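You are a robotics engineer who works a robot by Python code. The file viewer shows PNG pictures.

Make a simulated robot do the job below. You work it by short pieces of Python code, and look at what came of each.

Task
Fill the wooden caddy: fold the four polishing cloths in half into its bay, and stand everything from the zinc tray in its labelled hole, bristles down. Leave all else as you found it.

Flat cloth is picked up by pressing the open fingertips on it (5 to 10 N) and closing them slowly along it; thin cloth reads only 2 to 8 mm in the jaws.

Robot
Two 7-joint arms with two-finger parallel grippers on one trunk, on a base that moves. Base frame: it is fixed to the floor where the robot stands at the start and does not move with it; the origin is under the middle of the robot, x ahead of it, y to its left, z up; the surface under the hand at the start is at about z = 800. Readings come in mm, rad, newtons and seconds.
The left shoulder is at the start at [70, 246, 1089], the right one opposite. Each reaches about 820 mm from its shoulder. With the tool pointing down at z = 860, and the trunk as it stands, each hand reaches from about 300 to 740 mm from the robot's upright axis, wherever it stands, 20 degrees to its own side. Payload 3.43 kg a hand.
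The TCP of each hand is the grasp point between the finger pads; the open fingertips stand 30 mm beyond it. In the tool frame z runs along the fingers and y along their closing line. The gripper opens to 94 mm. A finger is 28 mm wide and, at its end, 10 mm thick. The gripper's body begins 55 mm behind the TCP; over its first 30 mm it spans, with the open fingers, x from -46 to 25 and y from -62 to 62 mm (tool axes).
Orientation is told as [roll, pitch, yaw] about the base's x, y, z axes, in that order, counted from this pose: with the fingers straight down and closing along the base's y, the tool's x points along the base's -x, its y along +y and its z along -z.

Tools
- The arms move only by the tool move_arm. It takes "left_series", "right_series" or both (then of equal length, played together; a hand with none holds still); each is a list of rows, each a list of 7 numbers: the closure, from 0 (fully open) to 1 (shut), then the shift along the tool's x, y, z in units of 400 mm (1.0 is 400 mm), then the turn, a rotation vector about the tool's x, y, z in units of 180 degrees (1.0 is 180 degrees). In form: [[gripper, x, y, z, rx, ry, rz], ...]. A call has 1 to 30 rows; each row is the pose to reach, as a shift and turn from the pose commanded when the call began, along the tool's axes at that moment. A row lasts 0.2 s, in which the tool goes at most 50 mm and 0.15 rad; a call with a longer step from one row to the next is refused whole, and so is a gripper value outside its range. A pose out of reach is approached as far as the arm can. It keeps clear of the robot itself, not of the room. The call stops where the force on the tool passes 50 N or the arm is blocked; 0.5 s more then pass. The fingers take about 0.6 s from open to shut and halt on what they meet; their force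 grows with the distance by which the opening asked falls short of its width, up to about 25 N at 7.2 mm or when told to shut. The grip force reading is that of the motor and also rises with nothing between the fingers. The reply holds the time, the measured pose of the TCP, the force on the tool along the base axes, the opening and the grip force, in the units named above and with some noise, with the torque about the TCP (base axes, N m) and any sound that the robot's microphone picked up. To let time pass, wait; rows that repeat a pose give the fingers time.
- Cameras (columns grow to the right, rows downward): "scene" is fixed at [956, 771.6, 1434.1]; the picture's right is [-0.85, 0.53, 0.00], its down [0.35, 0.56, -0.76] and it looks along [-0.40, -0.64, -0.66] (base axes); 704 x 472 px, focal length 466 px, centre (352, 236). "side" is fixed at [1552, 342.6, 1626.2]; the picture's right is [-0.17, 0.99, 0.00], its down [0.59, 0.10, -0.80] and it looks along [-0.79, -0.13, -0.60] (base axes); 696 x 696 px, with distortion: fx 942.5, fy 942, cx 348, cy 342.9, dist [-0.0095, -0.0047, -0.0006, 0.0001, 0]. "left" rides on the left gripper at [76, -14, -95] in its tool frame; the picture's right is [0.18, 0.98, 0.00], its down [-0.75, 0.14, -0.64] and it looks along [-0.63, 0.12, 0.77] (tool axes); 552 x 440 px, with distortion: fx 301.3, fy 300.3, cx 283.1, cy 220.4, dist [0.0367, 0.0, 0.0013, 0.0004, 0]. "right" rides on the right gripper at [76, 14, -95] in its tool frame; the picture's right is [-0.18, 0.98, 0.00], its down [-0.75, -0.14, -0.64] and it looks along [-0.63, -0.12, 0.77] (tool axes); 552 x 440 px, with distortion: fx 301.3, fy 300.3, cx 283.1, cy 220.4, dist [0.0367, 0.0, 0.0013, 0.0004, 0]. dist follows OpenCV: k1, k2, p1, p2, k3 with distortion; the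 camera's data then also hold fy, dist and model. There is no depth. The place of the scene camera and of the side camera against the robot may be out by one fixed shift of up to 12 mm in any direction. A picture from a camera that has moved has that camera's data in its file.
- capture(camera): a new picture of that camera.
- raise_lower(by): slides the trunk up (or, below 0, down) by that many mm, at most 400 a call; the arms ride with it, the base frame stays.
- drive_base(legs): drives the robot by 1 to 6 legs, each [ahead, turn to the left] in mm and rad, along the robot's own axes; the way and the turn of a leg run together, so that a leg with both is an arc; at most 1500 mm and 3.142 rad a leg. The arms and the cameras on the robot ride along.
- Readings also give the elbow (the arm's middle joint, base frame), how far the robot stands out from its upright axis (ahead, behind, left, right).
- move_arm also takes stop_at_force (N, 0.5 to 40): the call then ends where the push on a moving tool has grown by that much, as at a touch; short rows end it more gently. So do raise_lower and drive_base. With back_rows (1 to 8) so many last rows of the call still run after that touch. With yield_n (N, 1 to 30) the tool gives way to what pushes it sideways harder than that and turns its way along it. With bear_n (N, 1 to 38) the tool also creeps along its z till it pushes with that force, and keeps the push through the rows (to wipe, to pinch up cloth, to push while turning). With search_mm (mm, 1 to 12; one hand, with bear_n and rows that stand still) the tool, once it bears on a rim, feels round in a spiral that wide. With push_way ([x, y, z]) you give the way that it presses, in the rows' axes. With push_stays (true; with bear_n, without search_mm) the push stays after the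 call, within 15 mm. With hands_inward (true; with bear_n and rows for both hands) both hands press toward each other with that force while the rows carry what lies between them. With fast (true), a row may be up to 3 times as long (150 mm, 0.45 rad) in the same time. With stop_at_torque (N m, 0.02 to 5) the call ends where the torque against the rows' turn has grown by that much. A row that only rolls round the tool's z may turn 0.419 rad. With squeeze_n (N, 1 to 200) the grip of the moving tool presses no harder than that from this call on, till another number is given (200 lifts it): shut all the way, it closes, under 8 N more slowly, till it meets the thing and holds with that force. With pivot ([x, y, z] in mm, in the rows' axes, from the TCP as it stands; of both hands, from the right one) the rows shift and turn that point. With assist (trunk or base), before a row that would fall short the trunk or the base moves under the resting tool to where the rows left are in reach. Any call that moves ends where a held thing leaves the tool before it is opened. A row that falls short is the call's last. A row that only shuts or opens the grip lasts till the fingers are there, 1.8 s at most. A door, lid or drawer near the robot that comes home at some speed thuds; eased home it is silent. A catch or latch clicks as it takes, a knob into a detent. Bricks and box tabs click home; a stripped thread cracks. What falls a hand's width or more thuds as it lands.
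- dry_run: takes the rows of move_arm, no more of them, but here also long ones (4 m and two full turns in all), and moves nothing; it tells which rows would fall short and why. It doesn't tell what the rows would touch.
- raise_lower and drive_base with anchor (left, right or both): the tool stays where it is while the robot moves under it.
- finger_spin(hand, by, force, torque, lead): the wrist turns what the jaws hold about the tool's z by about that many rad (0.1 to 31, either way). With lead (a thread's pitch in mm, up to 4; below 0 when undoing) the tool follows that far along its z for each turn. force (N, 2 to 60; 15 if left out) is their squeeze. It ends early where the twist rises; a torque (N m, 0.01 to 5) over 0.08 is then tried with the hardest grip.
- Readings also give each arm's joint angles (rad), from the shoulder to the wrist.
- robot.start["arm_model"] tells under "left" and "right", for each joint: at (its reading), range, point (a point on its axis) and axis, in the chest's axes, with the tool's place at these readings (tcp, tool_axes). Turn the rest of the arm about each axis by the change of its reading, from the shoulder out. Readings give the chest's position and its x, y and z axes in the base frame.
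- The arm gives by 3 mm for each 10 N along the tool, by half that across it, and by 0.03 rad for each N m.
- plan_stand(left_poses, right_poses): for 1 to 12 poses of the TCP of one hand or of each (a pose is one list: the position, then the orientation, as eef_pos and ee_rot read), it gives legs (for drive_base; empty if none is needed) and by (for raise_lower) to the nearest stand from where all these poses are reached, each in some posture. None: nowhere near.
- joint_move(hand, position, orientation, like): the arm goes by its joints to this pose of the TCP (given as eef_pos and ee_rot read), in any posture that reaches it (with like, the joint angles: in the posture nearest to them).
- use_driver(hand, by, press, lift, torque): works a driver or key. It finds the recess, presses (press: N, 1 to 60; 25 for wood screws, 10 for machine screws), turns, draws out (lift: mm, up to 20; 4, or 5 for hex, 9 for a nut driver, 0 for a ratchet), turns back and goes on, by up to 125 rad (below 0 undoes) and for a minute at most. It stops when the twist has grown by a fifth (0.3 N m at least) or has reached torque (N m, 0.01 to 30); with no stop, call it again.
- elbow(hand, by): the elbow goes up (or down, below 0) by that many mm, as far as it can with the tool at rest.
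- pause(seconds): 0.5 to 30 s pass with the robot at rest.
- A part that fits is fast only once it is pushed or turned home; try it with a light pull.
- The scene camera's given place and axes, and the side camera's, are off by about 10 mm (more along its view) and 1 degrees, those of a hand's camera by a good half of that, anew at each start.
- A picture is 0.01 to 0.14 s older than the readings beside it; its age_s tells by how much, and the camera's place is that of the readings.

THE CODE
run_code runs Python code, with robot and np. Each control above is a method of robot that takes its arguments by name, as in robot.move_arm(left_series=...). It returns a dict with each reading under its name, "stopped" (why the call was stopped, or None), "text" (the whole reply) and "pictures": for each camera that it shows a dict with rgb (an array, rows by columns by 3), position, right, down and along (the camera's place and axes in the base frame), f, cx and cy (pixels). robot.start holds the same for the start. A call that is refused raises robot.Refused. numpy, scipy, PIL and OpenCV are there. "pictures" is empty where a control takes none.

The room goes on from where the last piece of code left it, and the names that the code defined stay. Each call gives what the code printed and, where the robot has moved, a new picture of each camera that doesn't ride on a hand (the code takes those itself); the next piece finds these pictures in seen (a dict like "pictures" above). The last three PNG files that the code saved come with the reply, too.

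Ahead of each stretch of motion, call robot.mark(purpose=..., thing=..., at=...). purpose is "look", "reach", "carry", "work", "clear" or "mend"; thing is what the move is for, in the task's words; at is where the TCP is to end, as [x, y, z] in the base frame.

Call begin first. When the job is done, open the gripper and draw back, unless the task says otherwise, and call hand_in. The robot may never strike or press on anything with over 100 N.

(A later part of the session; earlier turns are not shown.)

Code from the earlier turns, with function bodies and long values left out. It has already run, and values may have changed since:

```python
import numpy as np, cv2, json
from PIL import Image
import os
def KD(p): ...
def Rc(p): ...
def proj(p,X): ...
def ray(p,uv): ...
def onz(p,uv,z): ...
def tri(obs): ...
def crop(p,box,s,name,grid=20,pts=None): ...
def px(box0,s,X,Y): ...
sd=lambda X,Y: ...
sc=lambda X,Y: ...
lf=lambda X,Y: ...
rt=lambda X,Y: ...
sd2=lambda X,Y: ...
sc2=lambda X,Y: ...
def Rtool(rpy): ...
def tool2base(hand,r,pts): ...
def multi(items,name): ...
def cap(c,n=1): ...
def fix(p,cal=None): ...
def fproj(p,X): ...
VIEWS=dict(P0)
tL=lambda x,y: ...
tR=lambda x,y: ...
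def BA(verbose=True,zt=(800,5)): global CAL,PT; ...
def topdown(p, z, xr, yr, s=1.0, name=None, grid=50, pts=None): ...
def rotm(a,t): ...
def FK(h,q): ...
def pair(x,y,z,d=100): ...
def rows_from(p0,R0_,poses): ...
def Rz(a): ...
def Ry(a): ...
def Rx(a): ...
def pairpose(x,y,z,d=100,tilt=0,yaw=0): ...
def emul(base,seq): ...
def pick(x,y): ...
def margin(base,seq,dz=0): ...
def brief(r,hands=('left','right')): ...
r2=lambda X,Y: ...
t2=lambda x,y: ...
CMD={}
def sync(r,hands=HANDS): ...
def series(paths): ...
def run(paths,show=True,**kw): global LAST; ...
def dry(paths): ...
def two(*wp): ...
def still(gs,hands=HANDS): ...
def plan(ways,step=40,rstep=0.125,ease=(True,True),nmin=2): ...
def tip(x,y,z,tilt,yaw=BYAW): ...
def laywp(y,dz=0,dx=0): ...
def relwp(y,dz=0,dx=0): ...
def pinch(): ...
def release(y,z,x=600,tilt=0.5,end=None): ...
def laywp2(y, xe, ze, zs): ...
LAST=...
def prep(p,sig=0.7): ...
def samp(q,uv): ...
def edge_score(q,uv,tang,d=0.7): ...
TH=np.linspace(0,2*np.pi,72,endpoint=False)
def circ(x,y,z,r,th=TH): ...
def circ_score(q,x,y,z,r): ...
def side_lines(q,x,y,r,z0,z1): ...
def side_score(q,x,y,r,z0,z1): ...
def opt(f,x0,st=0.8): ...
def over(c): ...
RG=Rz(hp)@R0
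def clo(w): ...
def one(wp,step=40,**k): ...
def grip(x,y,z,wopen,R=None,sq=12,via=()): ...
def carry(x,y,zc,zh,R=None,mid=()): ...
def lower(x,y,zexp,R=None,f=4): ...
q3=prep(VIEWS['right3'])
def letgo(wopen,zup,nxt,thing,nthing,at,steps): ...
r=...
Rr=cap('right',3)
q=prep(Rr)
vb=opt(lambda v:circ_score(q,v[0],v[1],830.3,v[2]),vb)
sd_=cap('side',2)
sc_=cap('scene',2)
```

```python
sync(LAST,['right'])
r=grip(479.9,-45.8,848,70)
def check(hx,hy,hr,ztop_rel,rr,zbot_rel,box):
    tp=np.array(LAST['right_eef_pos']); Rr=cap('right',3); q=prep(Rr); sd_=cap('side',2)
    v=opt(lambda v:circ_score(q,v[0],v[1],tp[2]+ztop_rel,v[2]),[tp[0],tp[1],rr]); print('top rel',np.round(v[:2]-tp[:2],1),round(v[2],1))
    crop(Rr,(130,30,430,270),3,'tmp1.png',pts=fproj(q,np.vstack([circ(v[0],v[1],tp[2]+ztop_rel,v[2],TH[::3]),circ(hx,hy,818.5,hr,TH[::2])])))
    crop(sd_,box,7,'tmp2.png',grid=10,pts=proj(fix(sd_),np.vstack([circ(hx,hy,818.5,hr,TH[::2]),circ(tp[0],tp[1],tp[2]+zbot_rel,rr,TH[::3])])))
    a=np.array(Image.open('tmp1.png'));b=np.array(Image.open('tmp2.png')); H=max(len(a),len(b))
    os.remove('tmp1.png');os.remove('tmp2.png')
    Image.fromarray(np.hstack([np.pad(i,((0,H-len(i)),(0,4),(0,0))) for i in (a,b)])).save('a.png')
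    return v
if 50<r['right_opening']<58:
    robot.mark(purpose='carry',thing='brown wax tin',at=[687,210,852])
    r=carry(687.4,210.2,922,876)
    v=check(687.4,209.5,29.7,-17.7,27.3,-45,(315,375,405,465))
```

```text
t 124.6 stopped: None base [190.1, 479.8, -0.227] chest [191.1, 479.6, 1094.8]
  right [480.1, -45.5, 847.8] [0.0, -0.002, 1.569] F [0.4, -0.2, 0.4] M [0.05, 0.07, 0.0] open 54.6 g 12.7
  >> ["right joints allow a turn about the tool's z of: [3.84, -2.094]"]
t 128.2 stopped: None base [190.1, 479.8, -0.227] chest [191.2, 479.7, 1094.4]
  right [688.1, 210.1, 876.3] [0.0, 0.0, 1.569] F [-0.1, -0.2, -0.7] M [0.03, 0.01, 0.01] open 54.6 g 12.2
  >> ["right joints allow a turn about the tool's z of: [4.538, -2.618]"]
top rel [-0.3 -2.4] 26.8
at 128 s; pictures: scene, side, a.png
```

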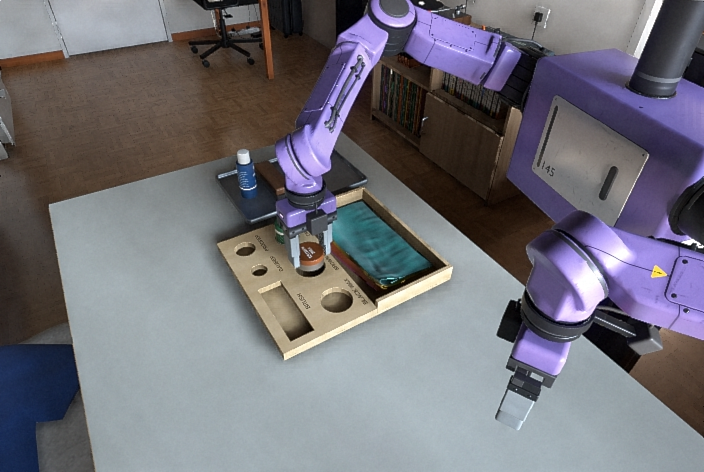

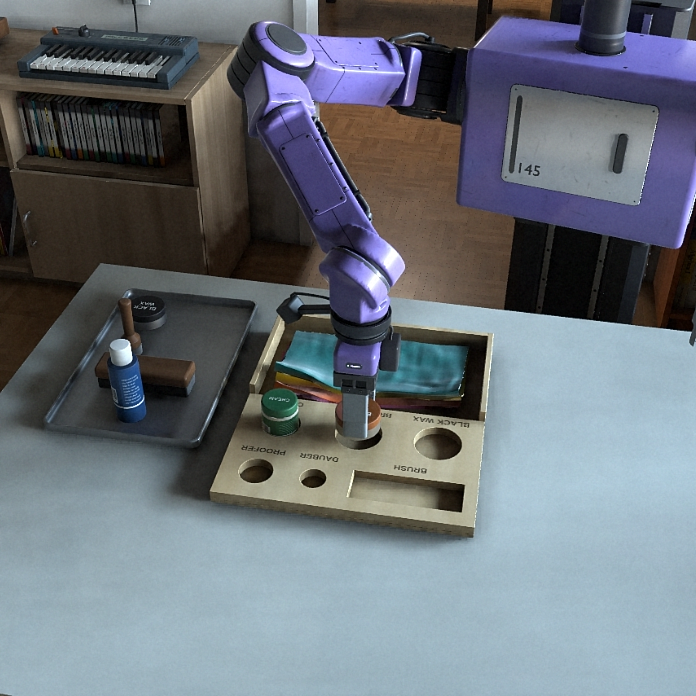

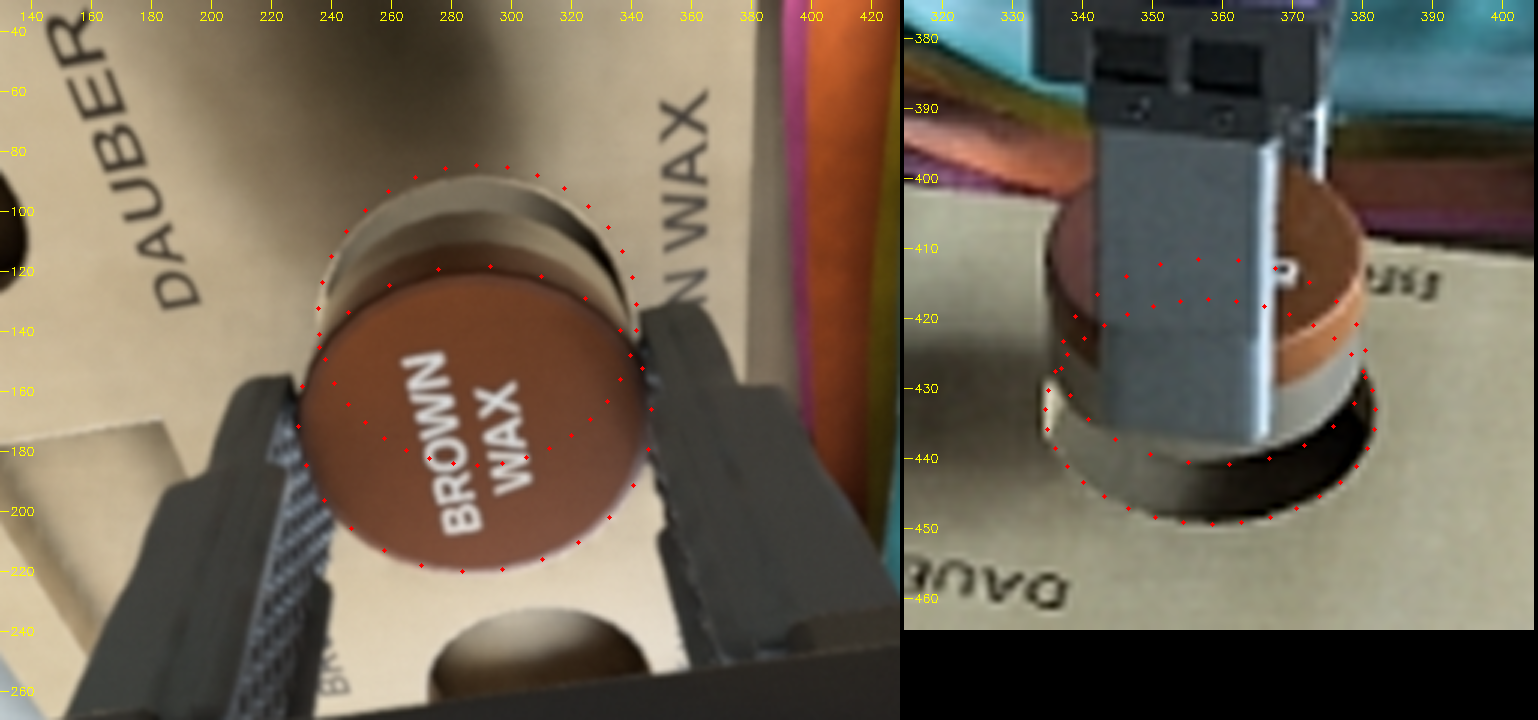

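```python
r=lower(687.0,211.8,852)
if r['right_eef_pos'][2]<854.5:
    r=letgo(66,888,[(clo(68),[655,170,918],RG),(clo(70),[495,-110,915],RG),(clo(70),[480.8,-141,878],RG)],'brown wax tin','black wax tin',[481,-141,848],[36,44,24])
    Rr=cap('right',3); VIEWS['right5']=Rr; q=prep(Rr)
    vk=opt(lambda v:circ_score(q,v[0],v[1],829.5,v[2]),[480.8,-141,27]); print('black',vk)
    crop(Rr,(0,0,552,300),2,'a.png',pts=fproj(q,circ(vk[0],vk[1],829.5,vk[2],TH[::3])))
    sd_=cap('side',2); sc_=cap('scene',2)
    multi([(sd_,(310,390,410,470),6,None),(sc_,(280,235,340,290),8,None)],'b.png')
```

```text
t 130.5 stopped: stopped in row 7 (right hand): the force on the tool changed by as much as was asked; the commanded pose now lies on the row's line, as far along as the tool got base [190.1, 479.8, -0.227] chest [191.1, 479.7, 1094.3]
  right [687.9, 211.8, 852.3] [0.0, 0.0, 1.567] F [0.3, -0.2, 0.2] M [0.03, 0.03, 0.02] open 54.6 g 11.8
  >> ["right joints allow a turn about the tool's z of: [4.538, -2.618]", "stopped in row 7 (right hand): the force on the tool changed by as much as was asked; the commanded pose now lies on the row's line, as far along as the tool got"]
t 134.8 stopped: None base [190.1, 479.8, -0.227] chest [191.1, 479.6, 1094.8]
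  right [481.3, -141.6, 877.1] [-0.002, -0.002, 1.571] F [0.1, 0.0, -0.3] M [0.0, 0.01, 0.0] open 68.5 g 0.1
  >> ["right joints allow a turn about the tool's z of: [4.014, -1.92]"]
black [ 479.84770168 -141.91762481   27.09966043]
at 135 s; pictures: scene, side, a.png, b.png
```

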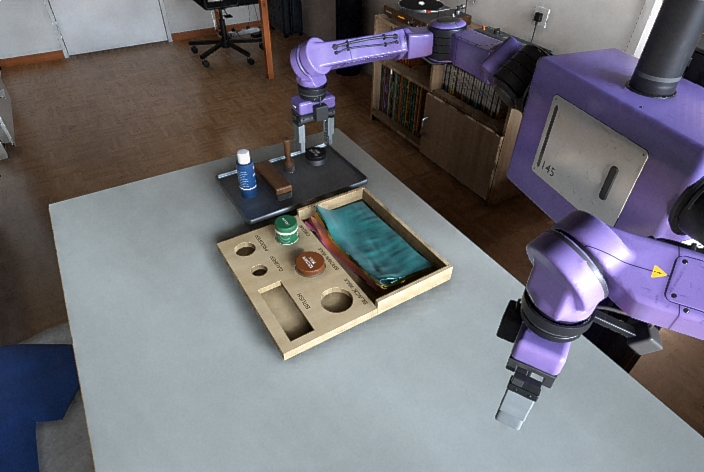

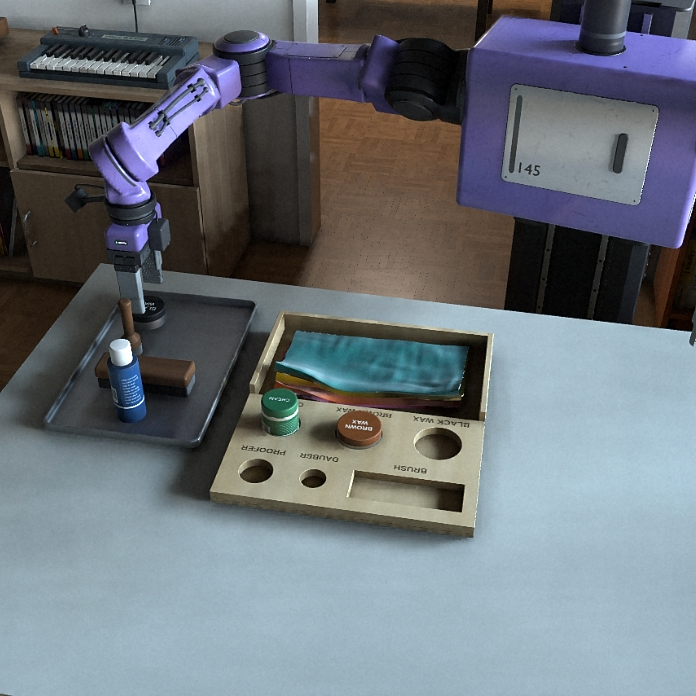

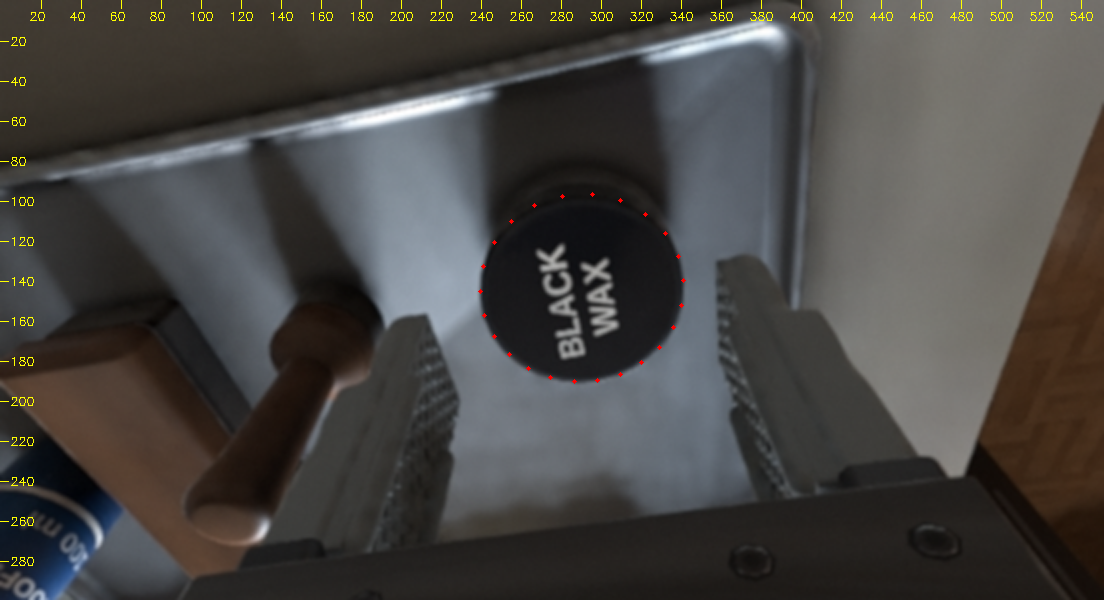

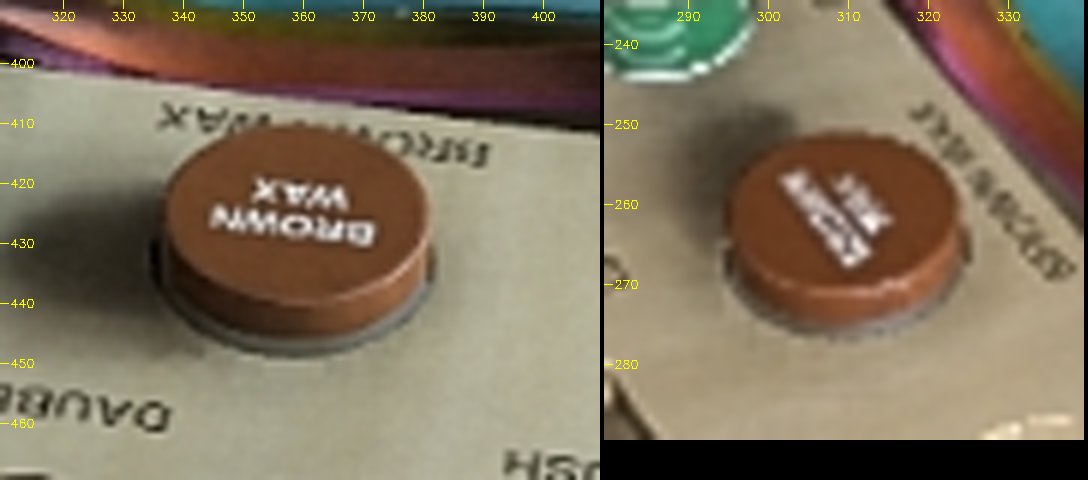

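```python
sync(LAST,['right'])
r=grip(480.0,-142.0,848,69)
if 50<r['right_opening']<58:
    robot.mark(purpose='carry',thing='black wax tin',at=[688,311,852])
    r=carry(687.6,311.3,922,876)
    v=check(688.0,309.8,29.7,-18.5,27.3,-45,(393,385,483,475))
```

```text
t 137.4 stopped: None base [190.1, 479.8, -0.227] chest [191.1, 479.5, 1094.8]
  right [479.8, -142.3, 847.6] [-0.002, -0.004, 1.569] F [0.2, -0.4, 0.0] M [0.04, 0.04, 0.0] open 54.6 g 12.1
  >> ["right joints allow a turn about the tool's z of: [4.189, -1.745]"]
t 141.6 stopped: None base [190.1, 479.8, -0.227] chest [191.2, 479.8, 1095.2]
  right [686.5, 311.5, 875.7] [0.0, -0.002, 1.567] F [-0.2, -0.5, -0.7] M [0.06, -0.01, 0.01] open 54.6 g 11.9
  >> ["right joints allow a turn about the tool's z of: [3.84, -2.967]"]
top rel [-0.  -0.1] 27.1
at 142 s; pictures: scene, side, a.png
```

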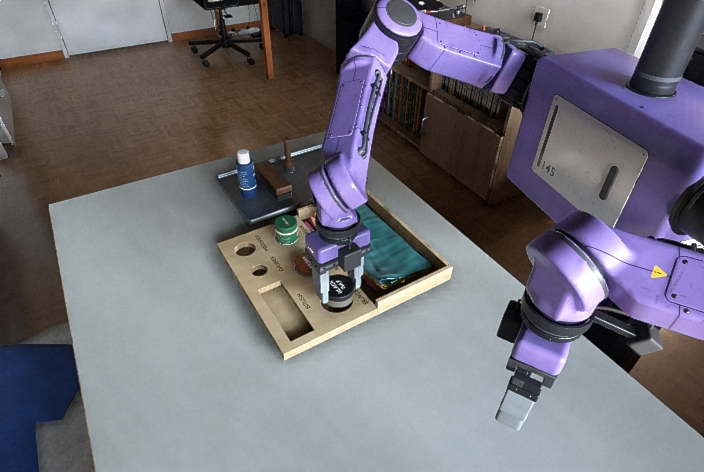

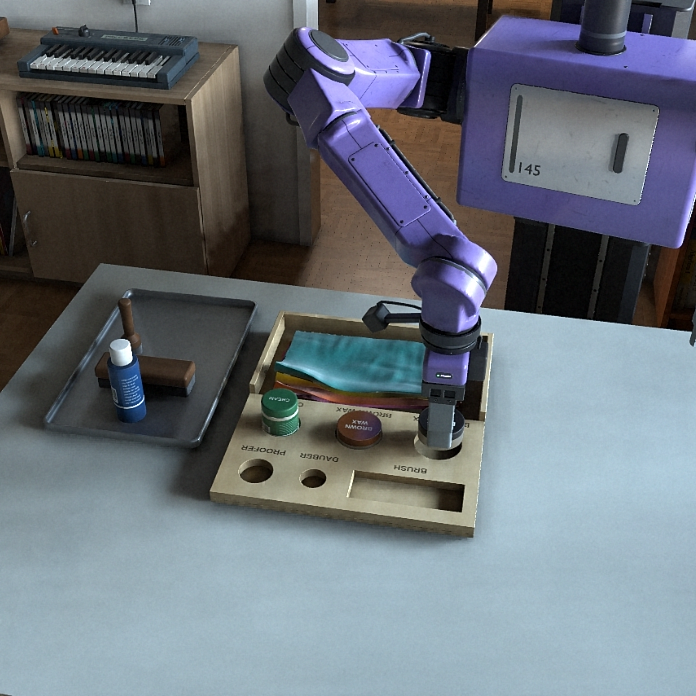

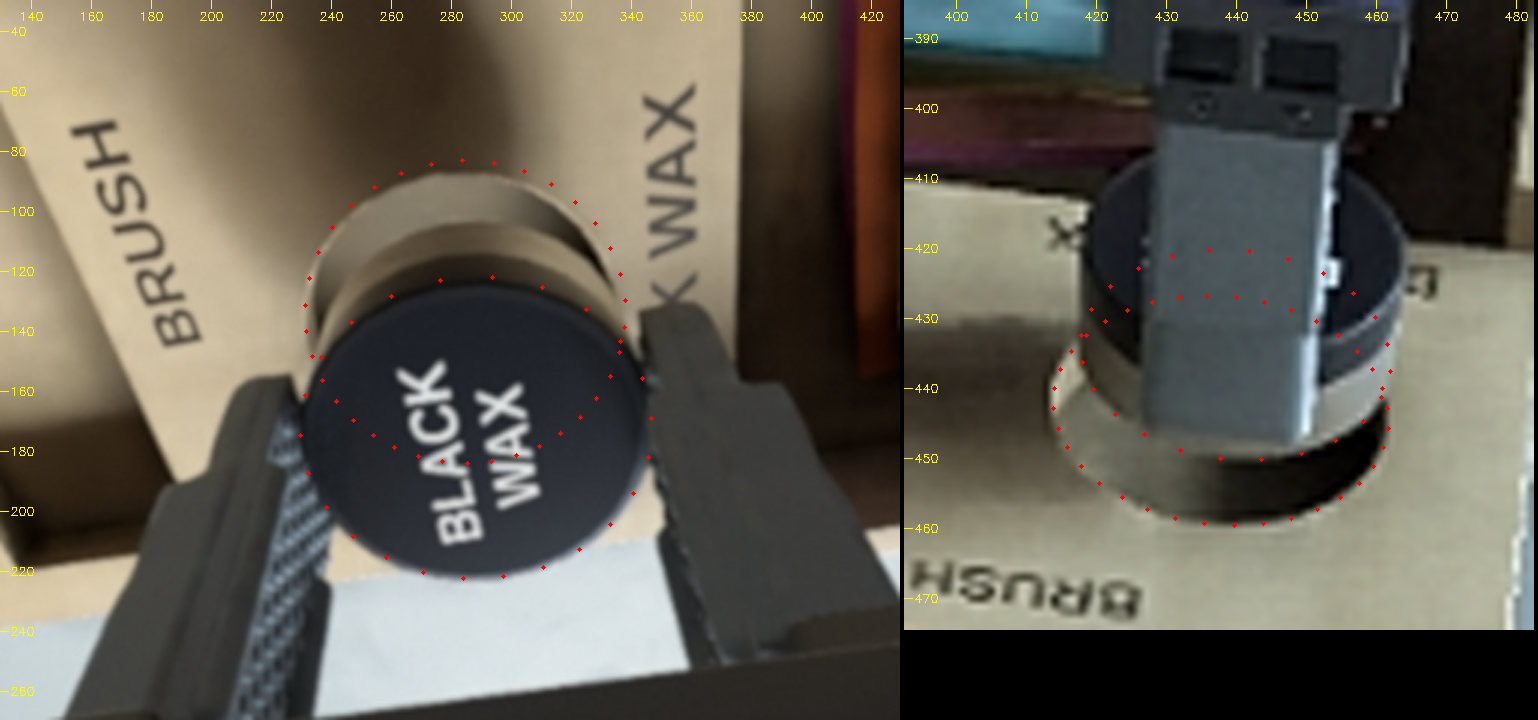

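```python
r=lower(689.0,310.2,852)
if r['right_eef_pos'][2]<854.5:
    r=letgo(66,888,[(clo(60),[672,260,920],RG),(clo(42),[572,-95,945],RG),(clo(40),[560.3,-136.2,928],RG)],'black wax tin','dauber',[560,-136,872],[36,44,24])
    Rr=cap('right',3); VIEWS['right6']=Rr; q=prep(Rr)
    vd=opt(lambda v:circ_score(q,v[0],v[1],890,v[2]),[560.3,-136.2,8.7]); print('dauber top',vd)
    vs=opt(lambda v:side_score(q,v[0],-136.2,v[1],842,882),[560.3,7]); print('stem',vs)
    crop(Rr,(130,0,430,270),3,'a.png',pts=fproj(q,np.vstack([circ(vd[0],vd[1],890,vd[2],TH[::4]),circ(560.3,-136.2,803,13,TH[::4])])))
    sd_=cap('side',2); sc_=cap('scene',2)
    multi([(sd_,(390,400,490,480),6,None),(sc_,(310,270,370,325),8,None)],'b.png')
```

```text
t 143.8 stopped: stopped in row 7 (right hand): the force on the tool changed by as much as was asked; the commanded pose now lies on the row's line, as far along as the tool got base [190.1, 479.8, -0.227] chest [191.1, 479.8, 1095.1]
  right [688.2, 310.5, 852.3] [-0.002, -0.002, 1.567] F [0.3, 0.1, -0.1] M [-0.01, -0.03, 0.01] open 54.6 g 12.0
  >> ["right joints allow a turn about the tool's z of: [3.84, -2.967]", "stopped in row 7 (right hand): the force on the tool changed by as much as was asked; the commanded pose now lies on the row's line, as far along as the tool got"]
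t 148.1 stopped: None base [190.1, 479.8, -0.227] chest [191.1, 479.6, 1094.3]
  right [562.8, -137.1, 929.1] [0.004, 0.0, 1.571] F [-0.1, -0.2, -0.3] M [0.02, -0.01, 0.02] open 40.6 g 0.0
  >> ["right joints allow a turn about the tool's z of: [5.236, -1.92]"]
dauber top [ 559.72640946 -136.10584347    9.07049708]
stem [560.01649055   7.23993655]
at 148 s; pictures: scene, side, a.png, b.png
```

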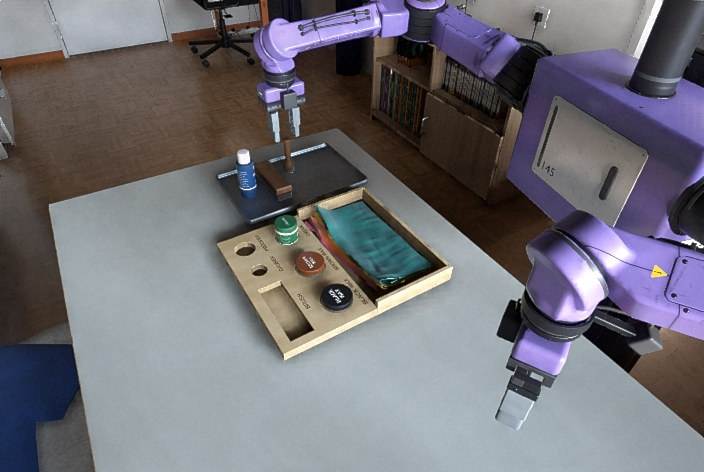

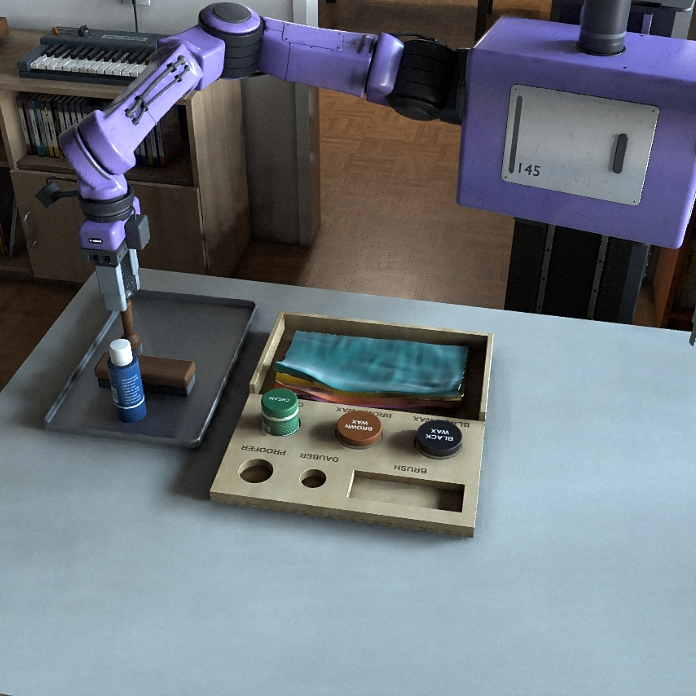

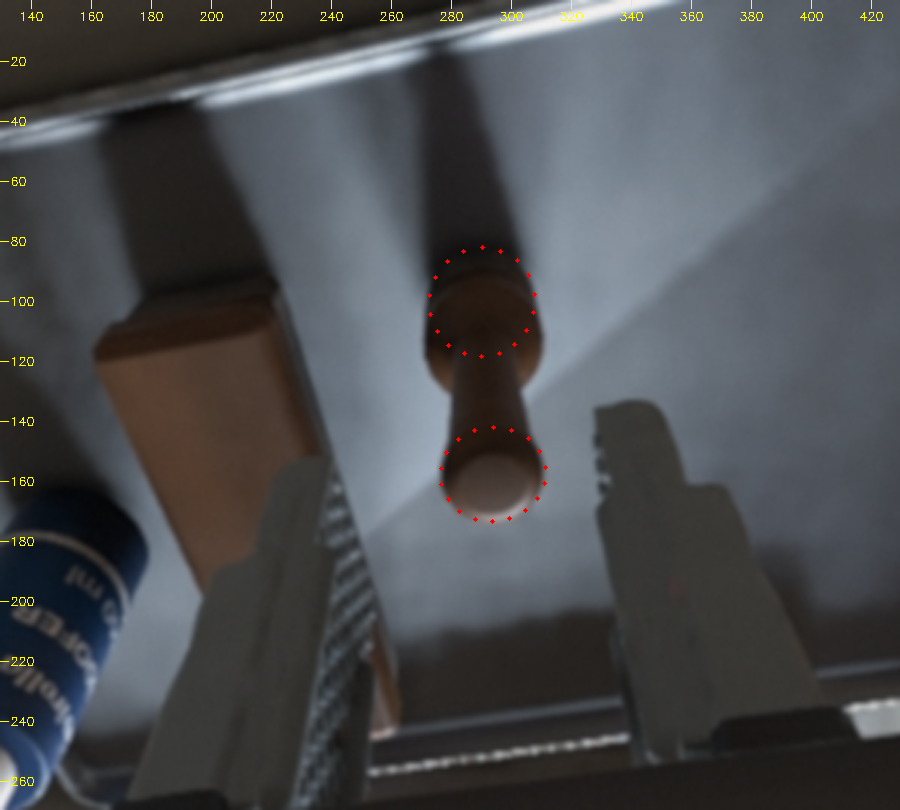

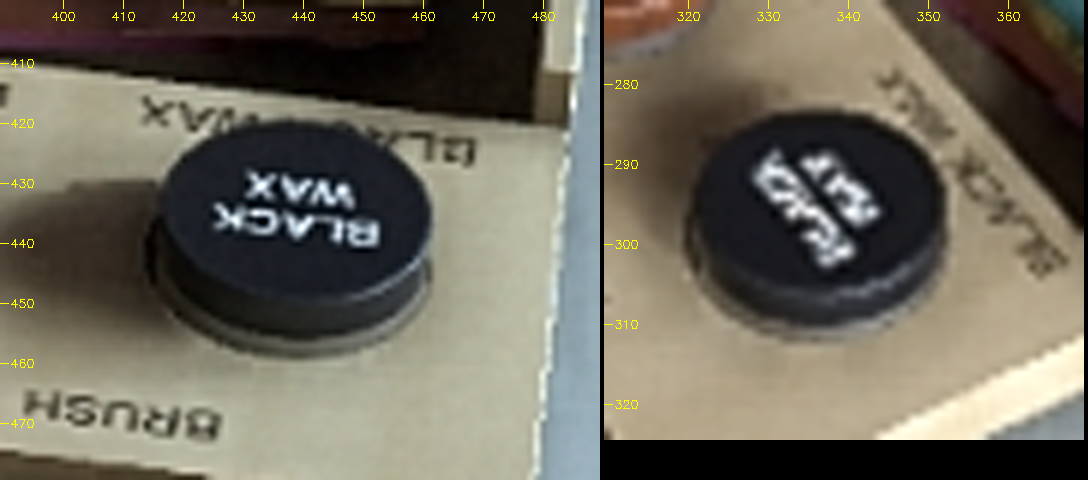

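```python
print('settled TCP',Rr['position']-RG@np.array([76,14,-95.]))
p=one([(clo(40),[560.0,-136.3,876],RG)],step=20); r=run(p)
e=np.array([560.0,-136.3])-np.array(r['right_eef_pos'][:2]); print('err',e)
g,p0,_=CMD['right']; p1=p0+np.r_[e if np.linalg.norm(e)>0.8 else [0,0],0]
r=run({'right':[(clo(30),p1,RG),(1,p1,RG),(1,p1,RG)]},squeeze_n=12)
sync(r,['right'])
if 11<r['right_opening']<21:
    robot.mark(purpose='carry',thing='dauber',at=[775,169,880])
    g,p0,_=CMD['right']
    wp=[(1,[p0[0],p0[1],915],RG),(1,[568,-105,948],RG),(1,[640,30,958],RG),(1,[757,150,950],RG),(1,[775,169.3,925],RG),(1,[775,169.3,903],RG)]
    p=one(wp,step=[26,34,40,40,26,18]); t=dry(p); print(t)
    if t.startswith('every'):
        r=run(p)
        v=check(775,168.8,16,14,9,-73,(270,410,360,500))
```

```text
settled TCP [ 563.2 -135.5  928.7]
t 149.5 stopped: None base [190.1, 479.8, -0.227] chest [191.1, 479.5, 1094.3]
  right [561.8, -136.7, 876.7] [0.005, 0.002, 1.571] F [-0.2, -0.4, 0.2] M [0.07, -0.04, 0.02] open 40.6 g 0.1
  >> ["right joints allow a turn about the tool's z of: [5.411, -1.745]"]
err [-1.8  0.4]
t 151.3 stopped: None base [190.1, 479.8, -0.227] chest [191.1, 479.6, 1094.3]
  right [560.6, -137.1, 876.9] [0.005, 0.002, 1.576] F [-0.2, -0.2, 0.0] M [0.02, -0.01, 0.0] open 17.4 g 12.0
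  >> ["right joints allow a turn about the tool's z of: [5.411, -1.745]"]
every row is in reach
t 154.9 stopped: None base [190.1, 479.8, -0.227] chest [191.3, 479.7, 1095.7]
  right [775.5, 170.1, 903.2] [0.004, 0.002, 1.566] F [0.0, -0.3, -0.2] M [0.03, -0.01, 0.0] open 17.4 g 12.5
  >> ["right joints allow a turn about the tool's z of: [4.363, -2.443]"]
top rel [1.1 0.7] 7.4
at 155 s; pictures: scene, side, a.png
```

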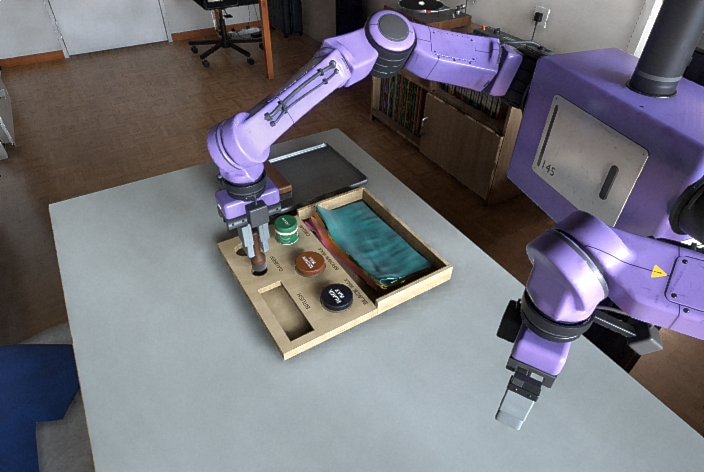

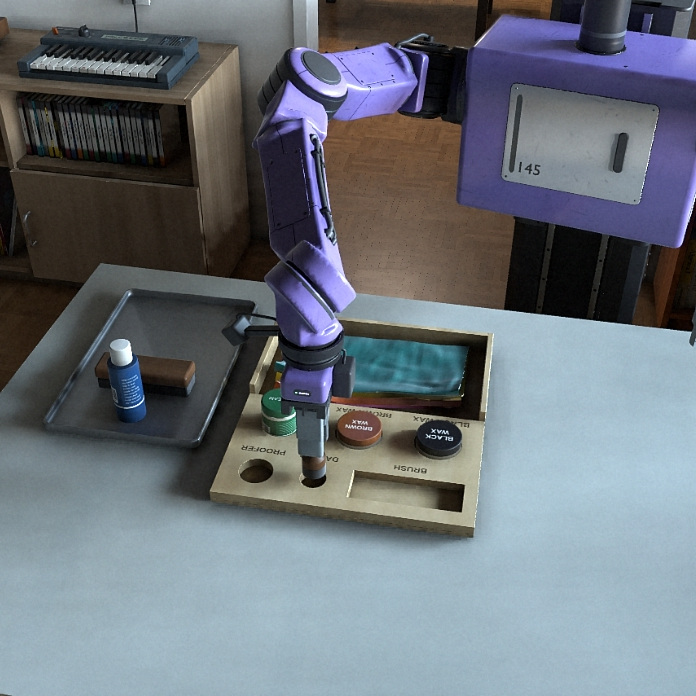

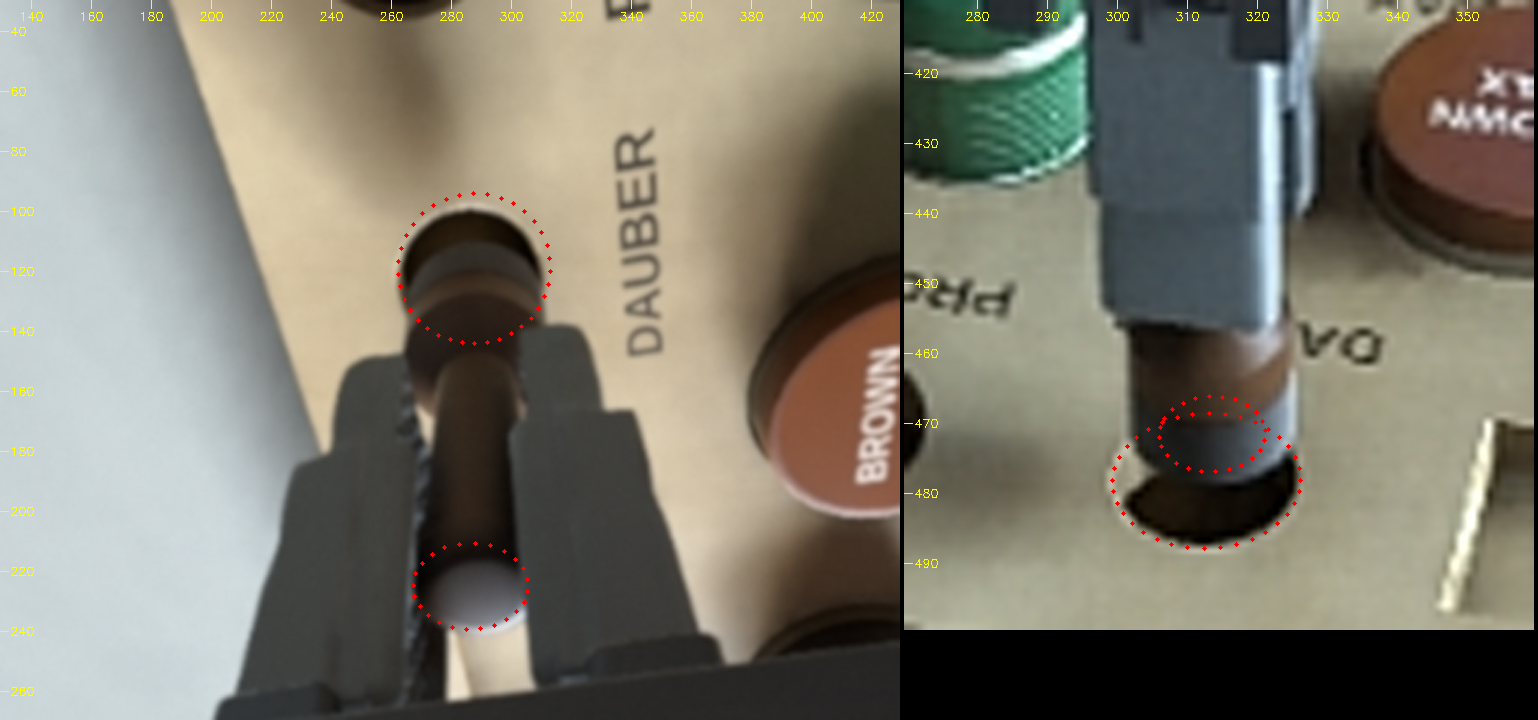

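```python
r=lower(774.8,168.4,881,f=3.5)
if r['right_eef_pos'][2]<884:
    r=letgo(38,935,[(clo(44),[765,135,958],RG),(clo(54),[694,-68,968],RG),(clo(54),[685.6,-92.2,955],RG)],'dauber','proofer bottle',[686,-92,885],[32,42,20])
    Rr=cap('right',3); VIEWS['right7']=Rr; q=prep(Rr)
    vp=opt(lambda v:circ_score(q,v[0],v[1],917.5,v[2]),[685.6,-92.2,12.8]); print('cap',vp)
    vs=opt(lambda v:side_score(q,v[0],-92.2,v[1],815,885),[685.6,18]); print('body',vs)
    bx=np.array([[626+sx*19,-92+sy*63,z] for sx in(-1,1) for sy in(-1,1) for z in (838,)])
    crop(Rr,(130,0,490,270),3,'a.png',pts=fproj(q,np.vstack([circ(vp[0],vp[1],917.5,vp[2],TH[::4]),circ(685.6,-92.2,803,18,TH[::4]),bx])))
    sd_=cap('side',2); sc_=cap('scene',2)
    multi([(sd_,(270,410,360,500),6,None),(sc_,(230,215,295,290),7,None)],'b.png')
```

```text
t 157.1 stopped: stopped in row 7 (right hand): the force on the tool changed by as much as was asked; the commanded pose now lies on the row's line, as far along as the tool got base [190.1, 479.8, -0.227] chest [191.2, 479.7, 1095.5]
  right [775.3, 169.3, 881.3] [0.004, 0.002, 1.566] F [0.1, -0.4, 0.1] M [0.04, 0.02, 0.0] open 17.4 g 12.2
  >> ["right joints allow a turn about the tool's z of: [4.363, -2.443]", "stopped in row 7 (right hand): the force on the tool changed by as much as was asked; the commanded pose now lies on the row's line, as far along as the tool got"]
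t 160.7 stopped: None base [190.1, 479.8, -0.227] chest [191.1, 479.6, 1095.4]
  right [685.8, -93.5, 953.5] [-0.003, -0.002, 1.576] F [0.1, -0.2, 0.0] M [0.04, 0.02, 0.01] open 52.4 g 0.1
  >> ["right joints allow a turn about the tool's z of: [4.712, -1.92]"]
cap [686.2175572  -89.66882688  12.0158001 ]
body [686.59832138  18.14566518]
at 161 s; pictures: scene, side, a.png, b.png
```

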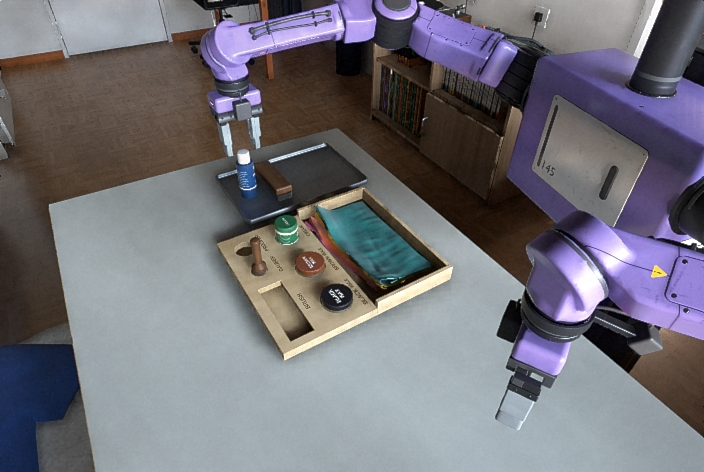

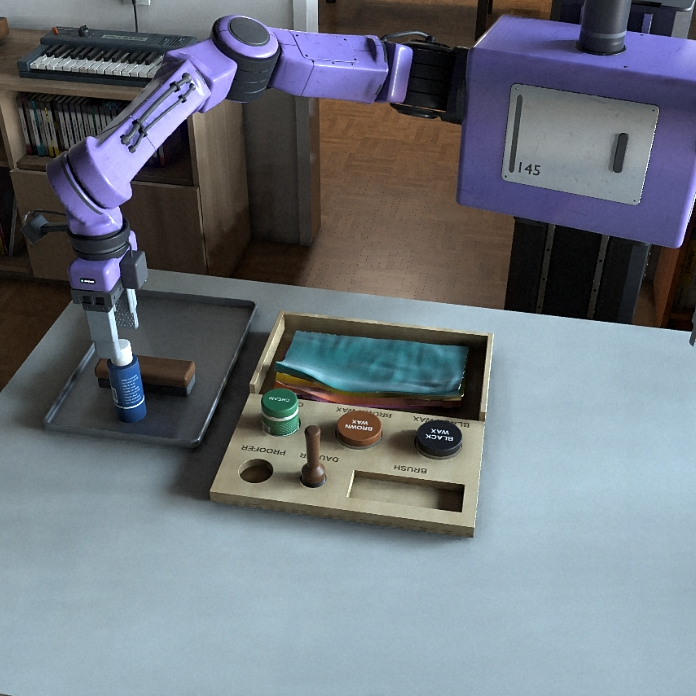

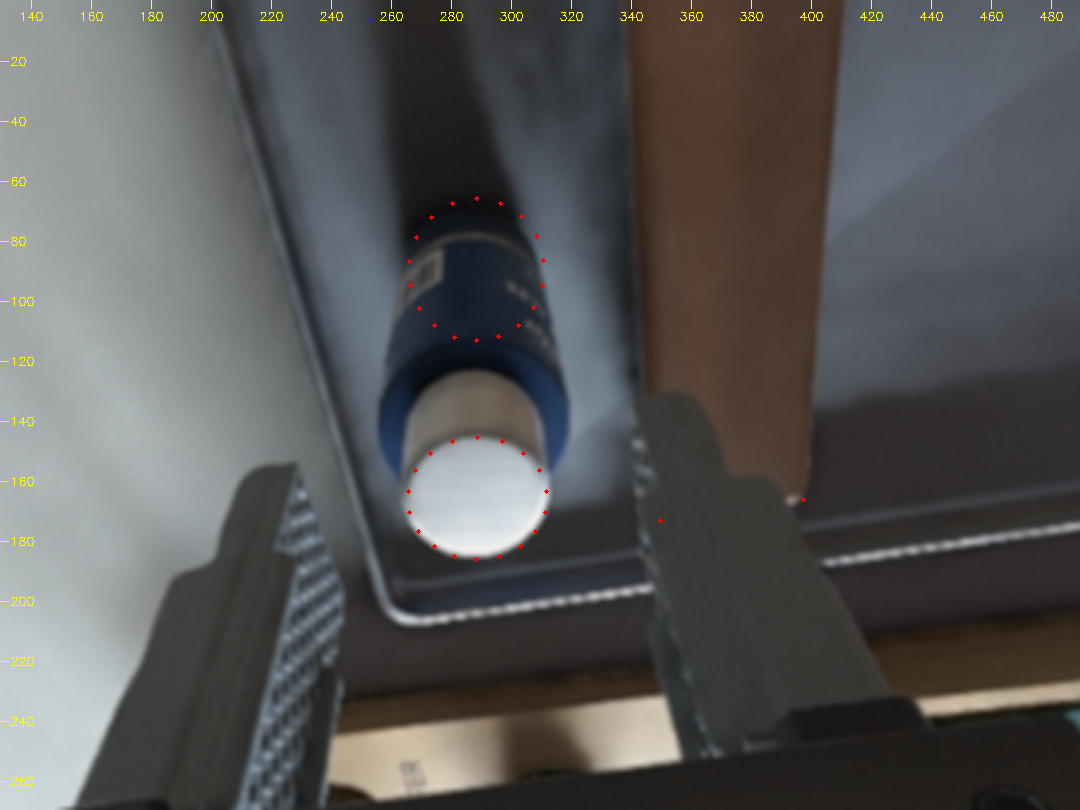

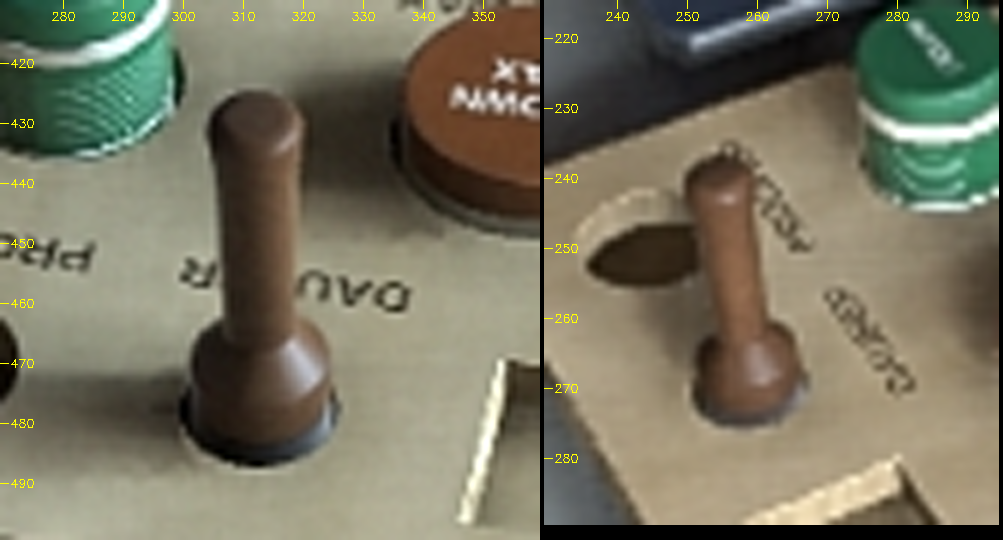

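```python
sync(LAST,['right'])
r=grip(686.2,-91.5,885,52.4,sq=10)
sync(r,['right'])
if 31<r['right_opening']<40:
    robot.mark(purpose='carry',thing='proofer bottle',at=[774,99,889])
    r=carry(774.3,99.0,935,911)
    v=check(774.3,98.7,20.5,32.5,12.2,-82,(210,405,300,495))
```

```text
t 163.8 stopped: None base [190.1, 479.8, -0.227] chest [191.1, 479.6, 1095.8]
  right [686.3, -91.4, 885.2] [-0.004, -0.002, 1.569] F [0.0, -0.9, 0.0] M [0.06, 0.0, 0.01] open 37.2 g 8.9
  >> ["right joints allow a turn about the tool's z of: [4.887, -1.92]"]
t 166.3 stopped: None base [190.1, 479.8, -0.227] chest [191.3, 479.6, 1095.6]
  right [774.8, 99.2, 910.4] [0.002, -0.002, 1.569] F [-0.1, -0.2, -1.4] M [0.03, -0.03, 0.01] open 37.2 g 8.6
  >> ["right joints allow a turn about the tool's z of: [4.363, -2.269]"]
top rel [-0.6 -0.1] 11.2
at 166 s; pictures: scene, side, a.png
```

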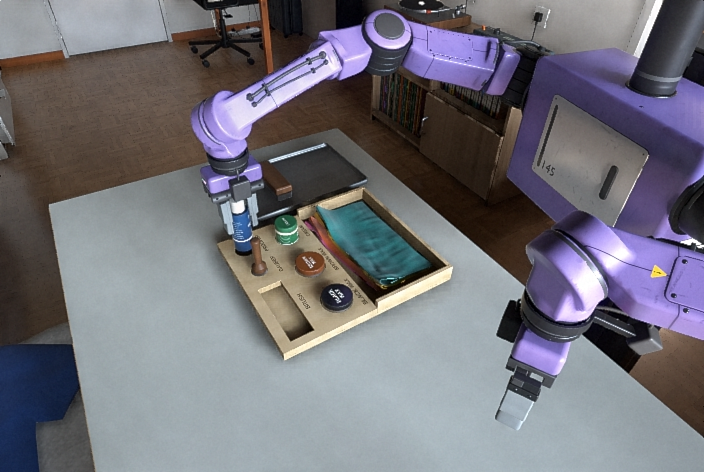

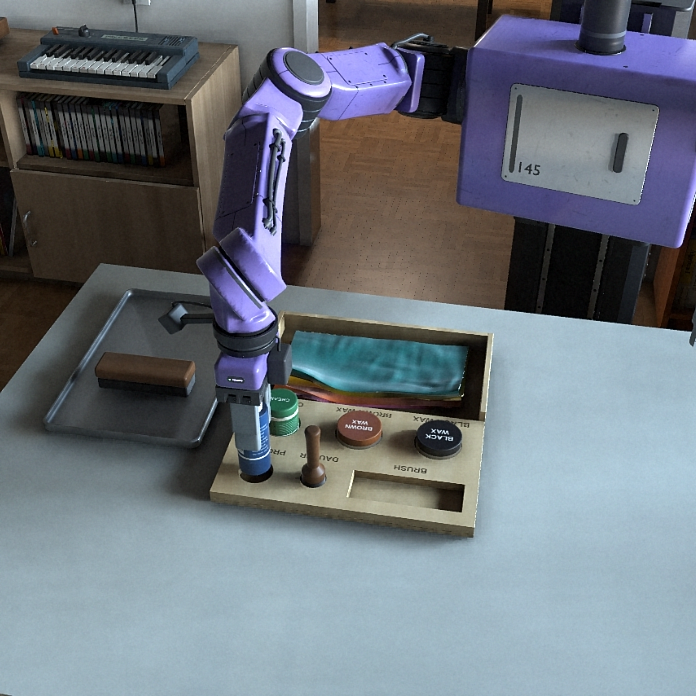

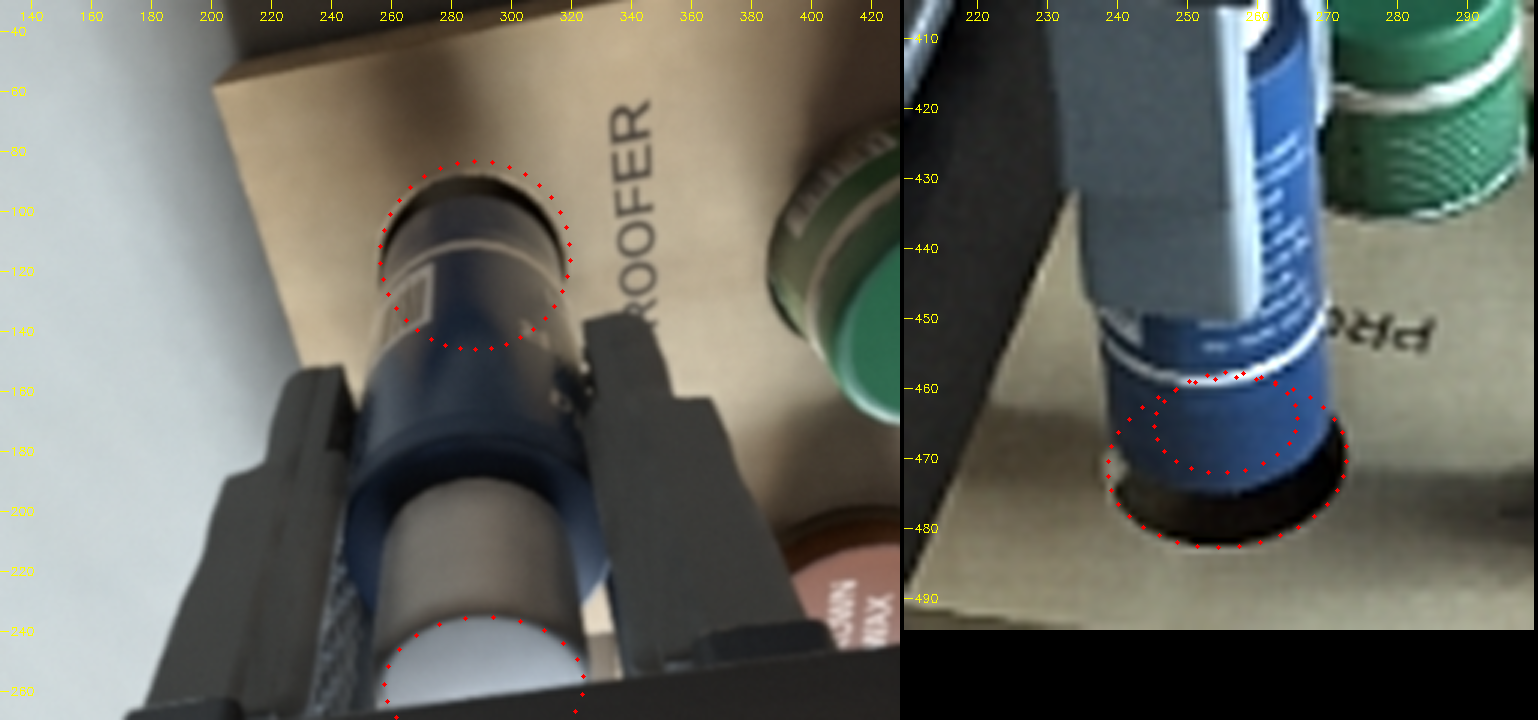

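```python
r=lower(774.2,99.2,889.3)
sd_=cap('side',3); VIEWS['side5']=sd_
ims=[topdown(VIEWS[k],838,(590,670),(-170,-15),4.5,grid=10) for k in ('side5','right','right7','right6')]
Image.fromarray(np.vstack([np.hstack(ims[:2]),np.hstack(ims[2:])])).save('a.png')
ims=[topdown(VIEWS[k],818.5,(735,815),(200,360),4.5,grid=10) for k in ('side5','right2')]
Image.fromarray(np.hstack(ims)).save('b.png')
```

```text
t 168.4 stopped: stopped in row 7 (right hand): the force on the tool changed by as much as was asked; the commanded pose now lies on the row's line, as far along as the tool got base [190.1, 479.8, -0.227] chest [191.0, 479.7, 1095.3]
  right [774.2, 99.7, 889.4] [0.0, -0.002, 1.569] F [0.1, -0.2, 0.3] M [0.03, -0.03, 0.0] open 37.2 g 8.8
  >> ["right joints allow a turn about the tool's z of: [4.363, -2.269]", "stopped in row 7 (right hand): the force on the tool changed by as much as was asked; the commanded pose now lies on the row's line, as far along as the tool got"]
at 168 s; pictures: scene, side, a.png, b.png
```

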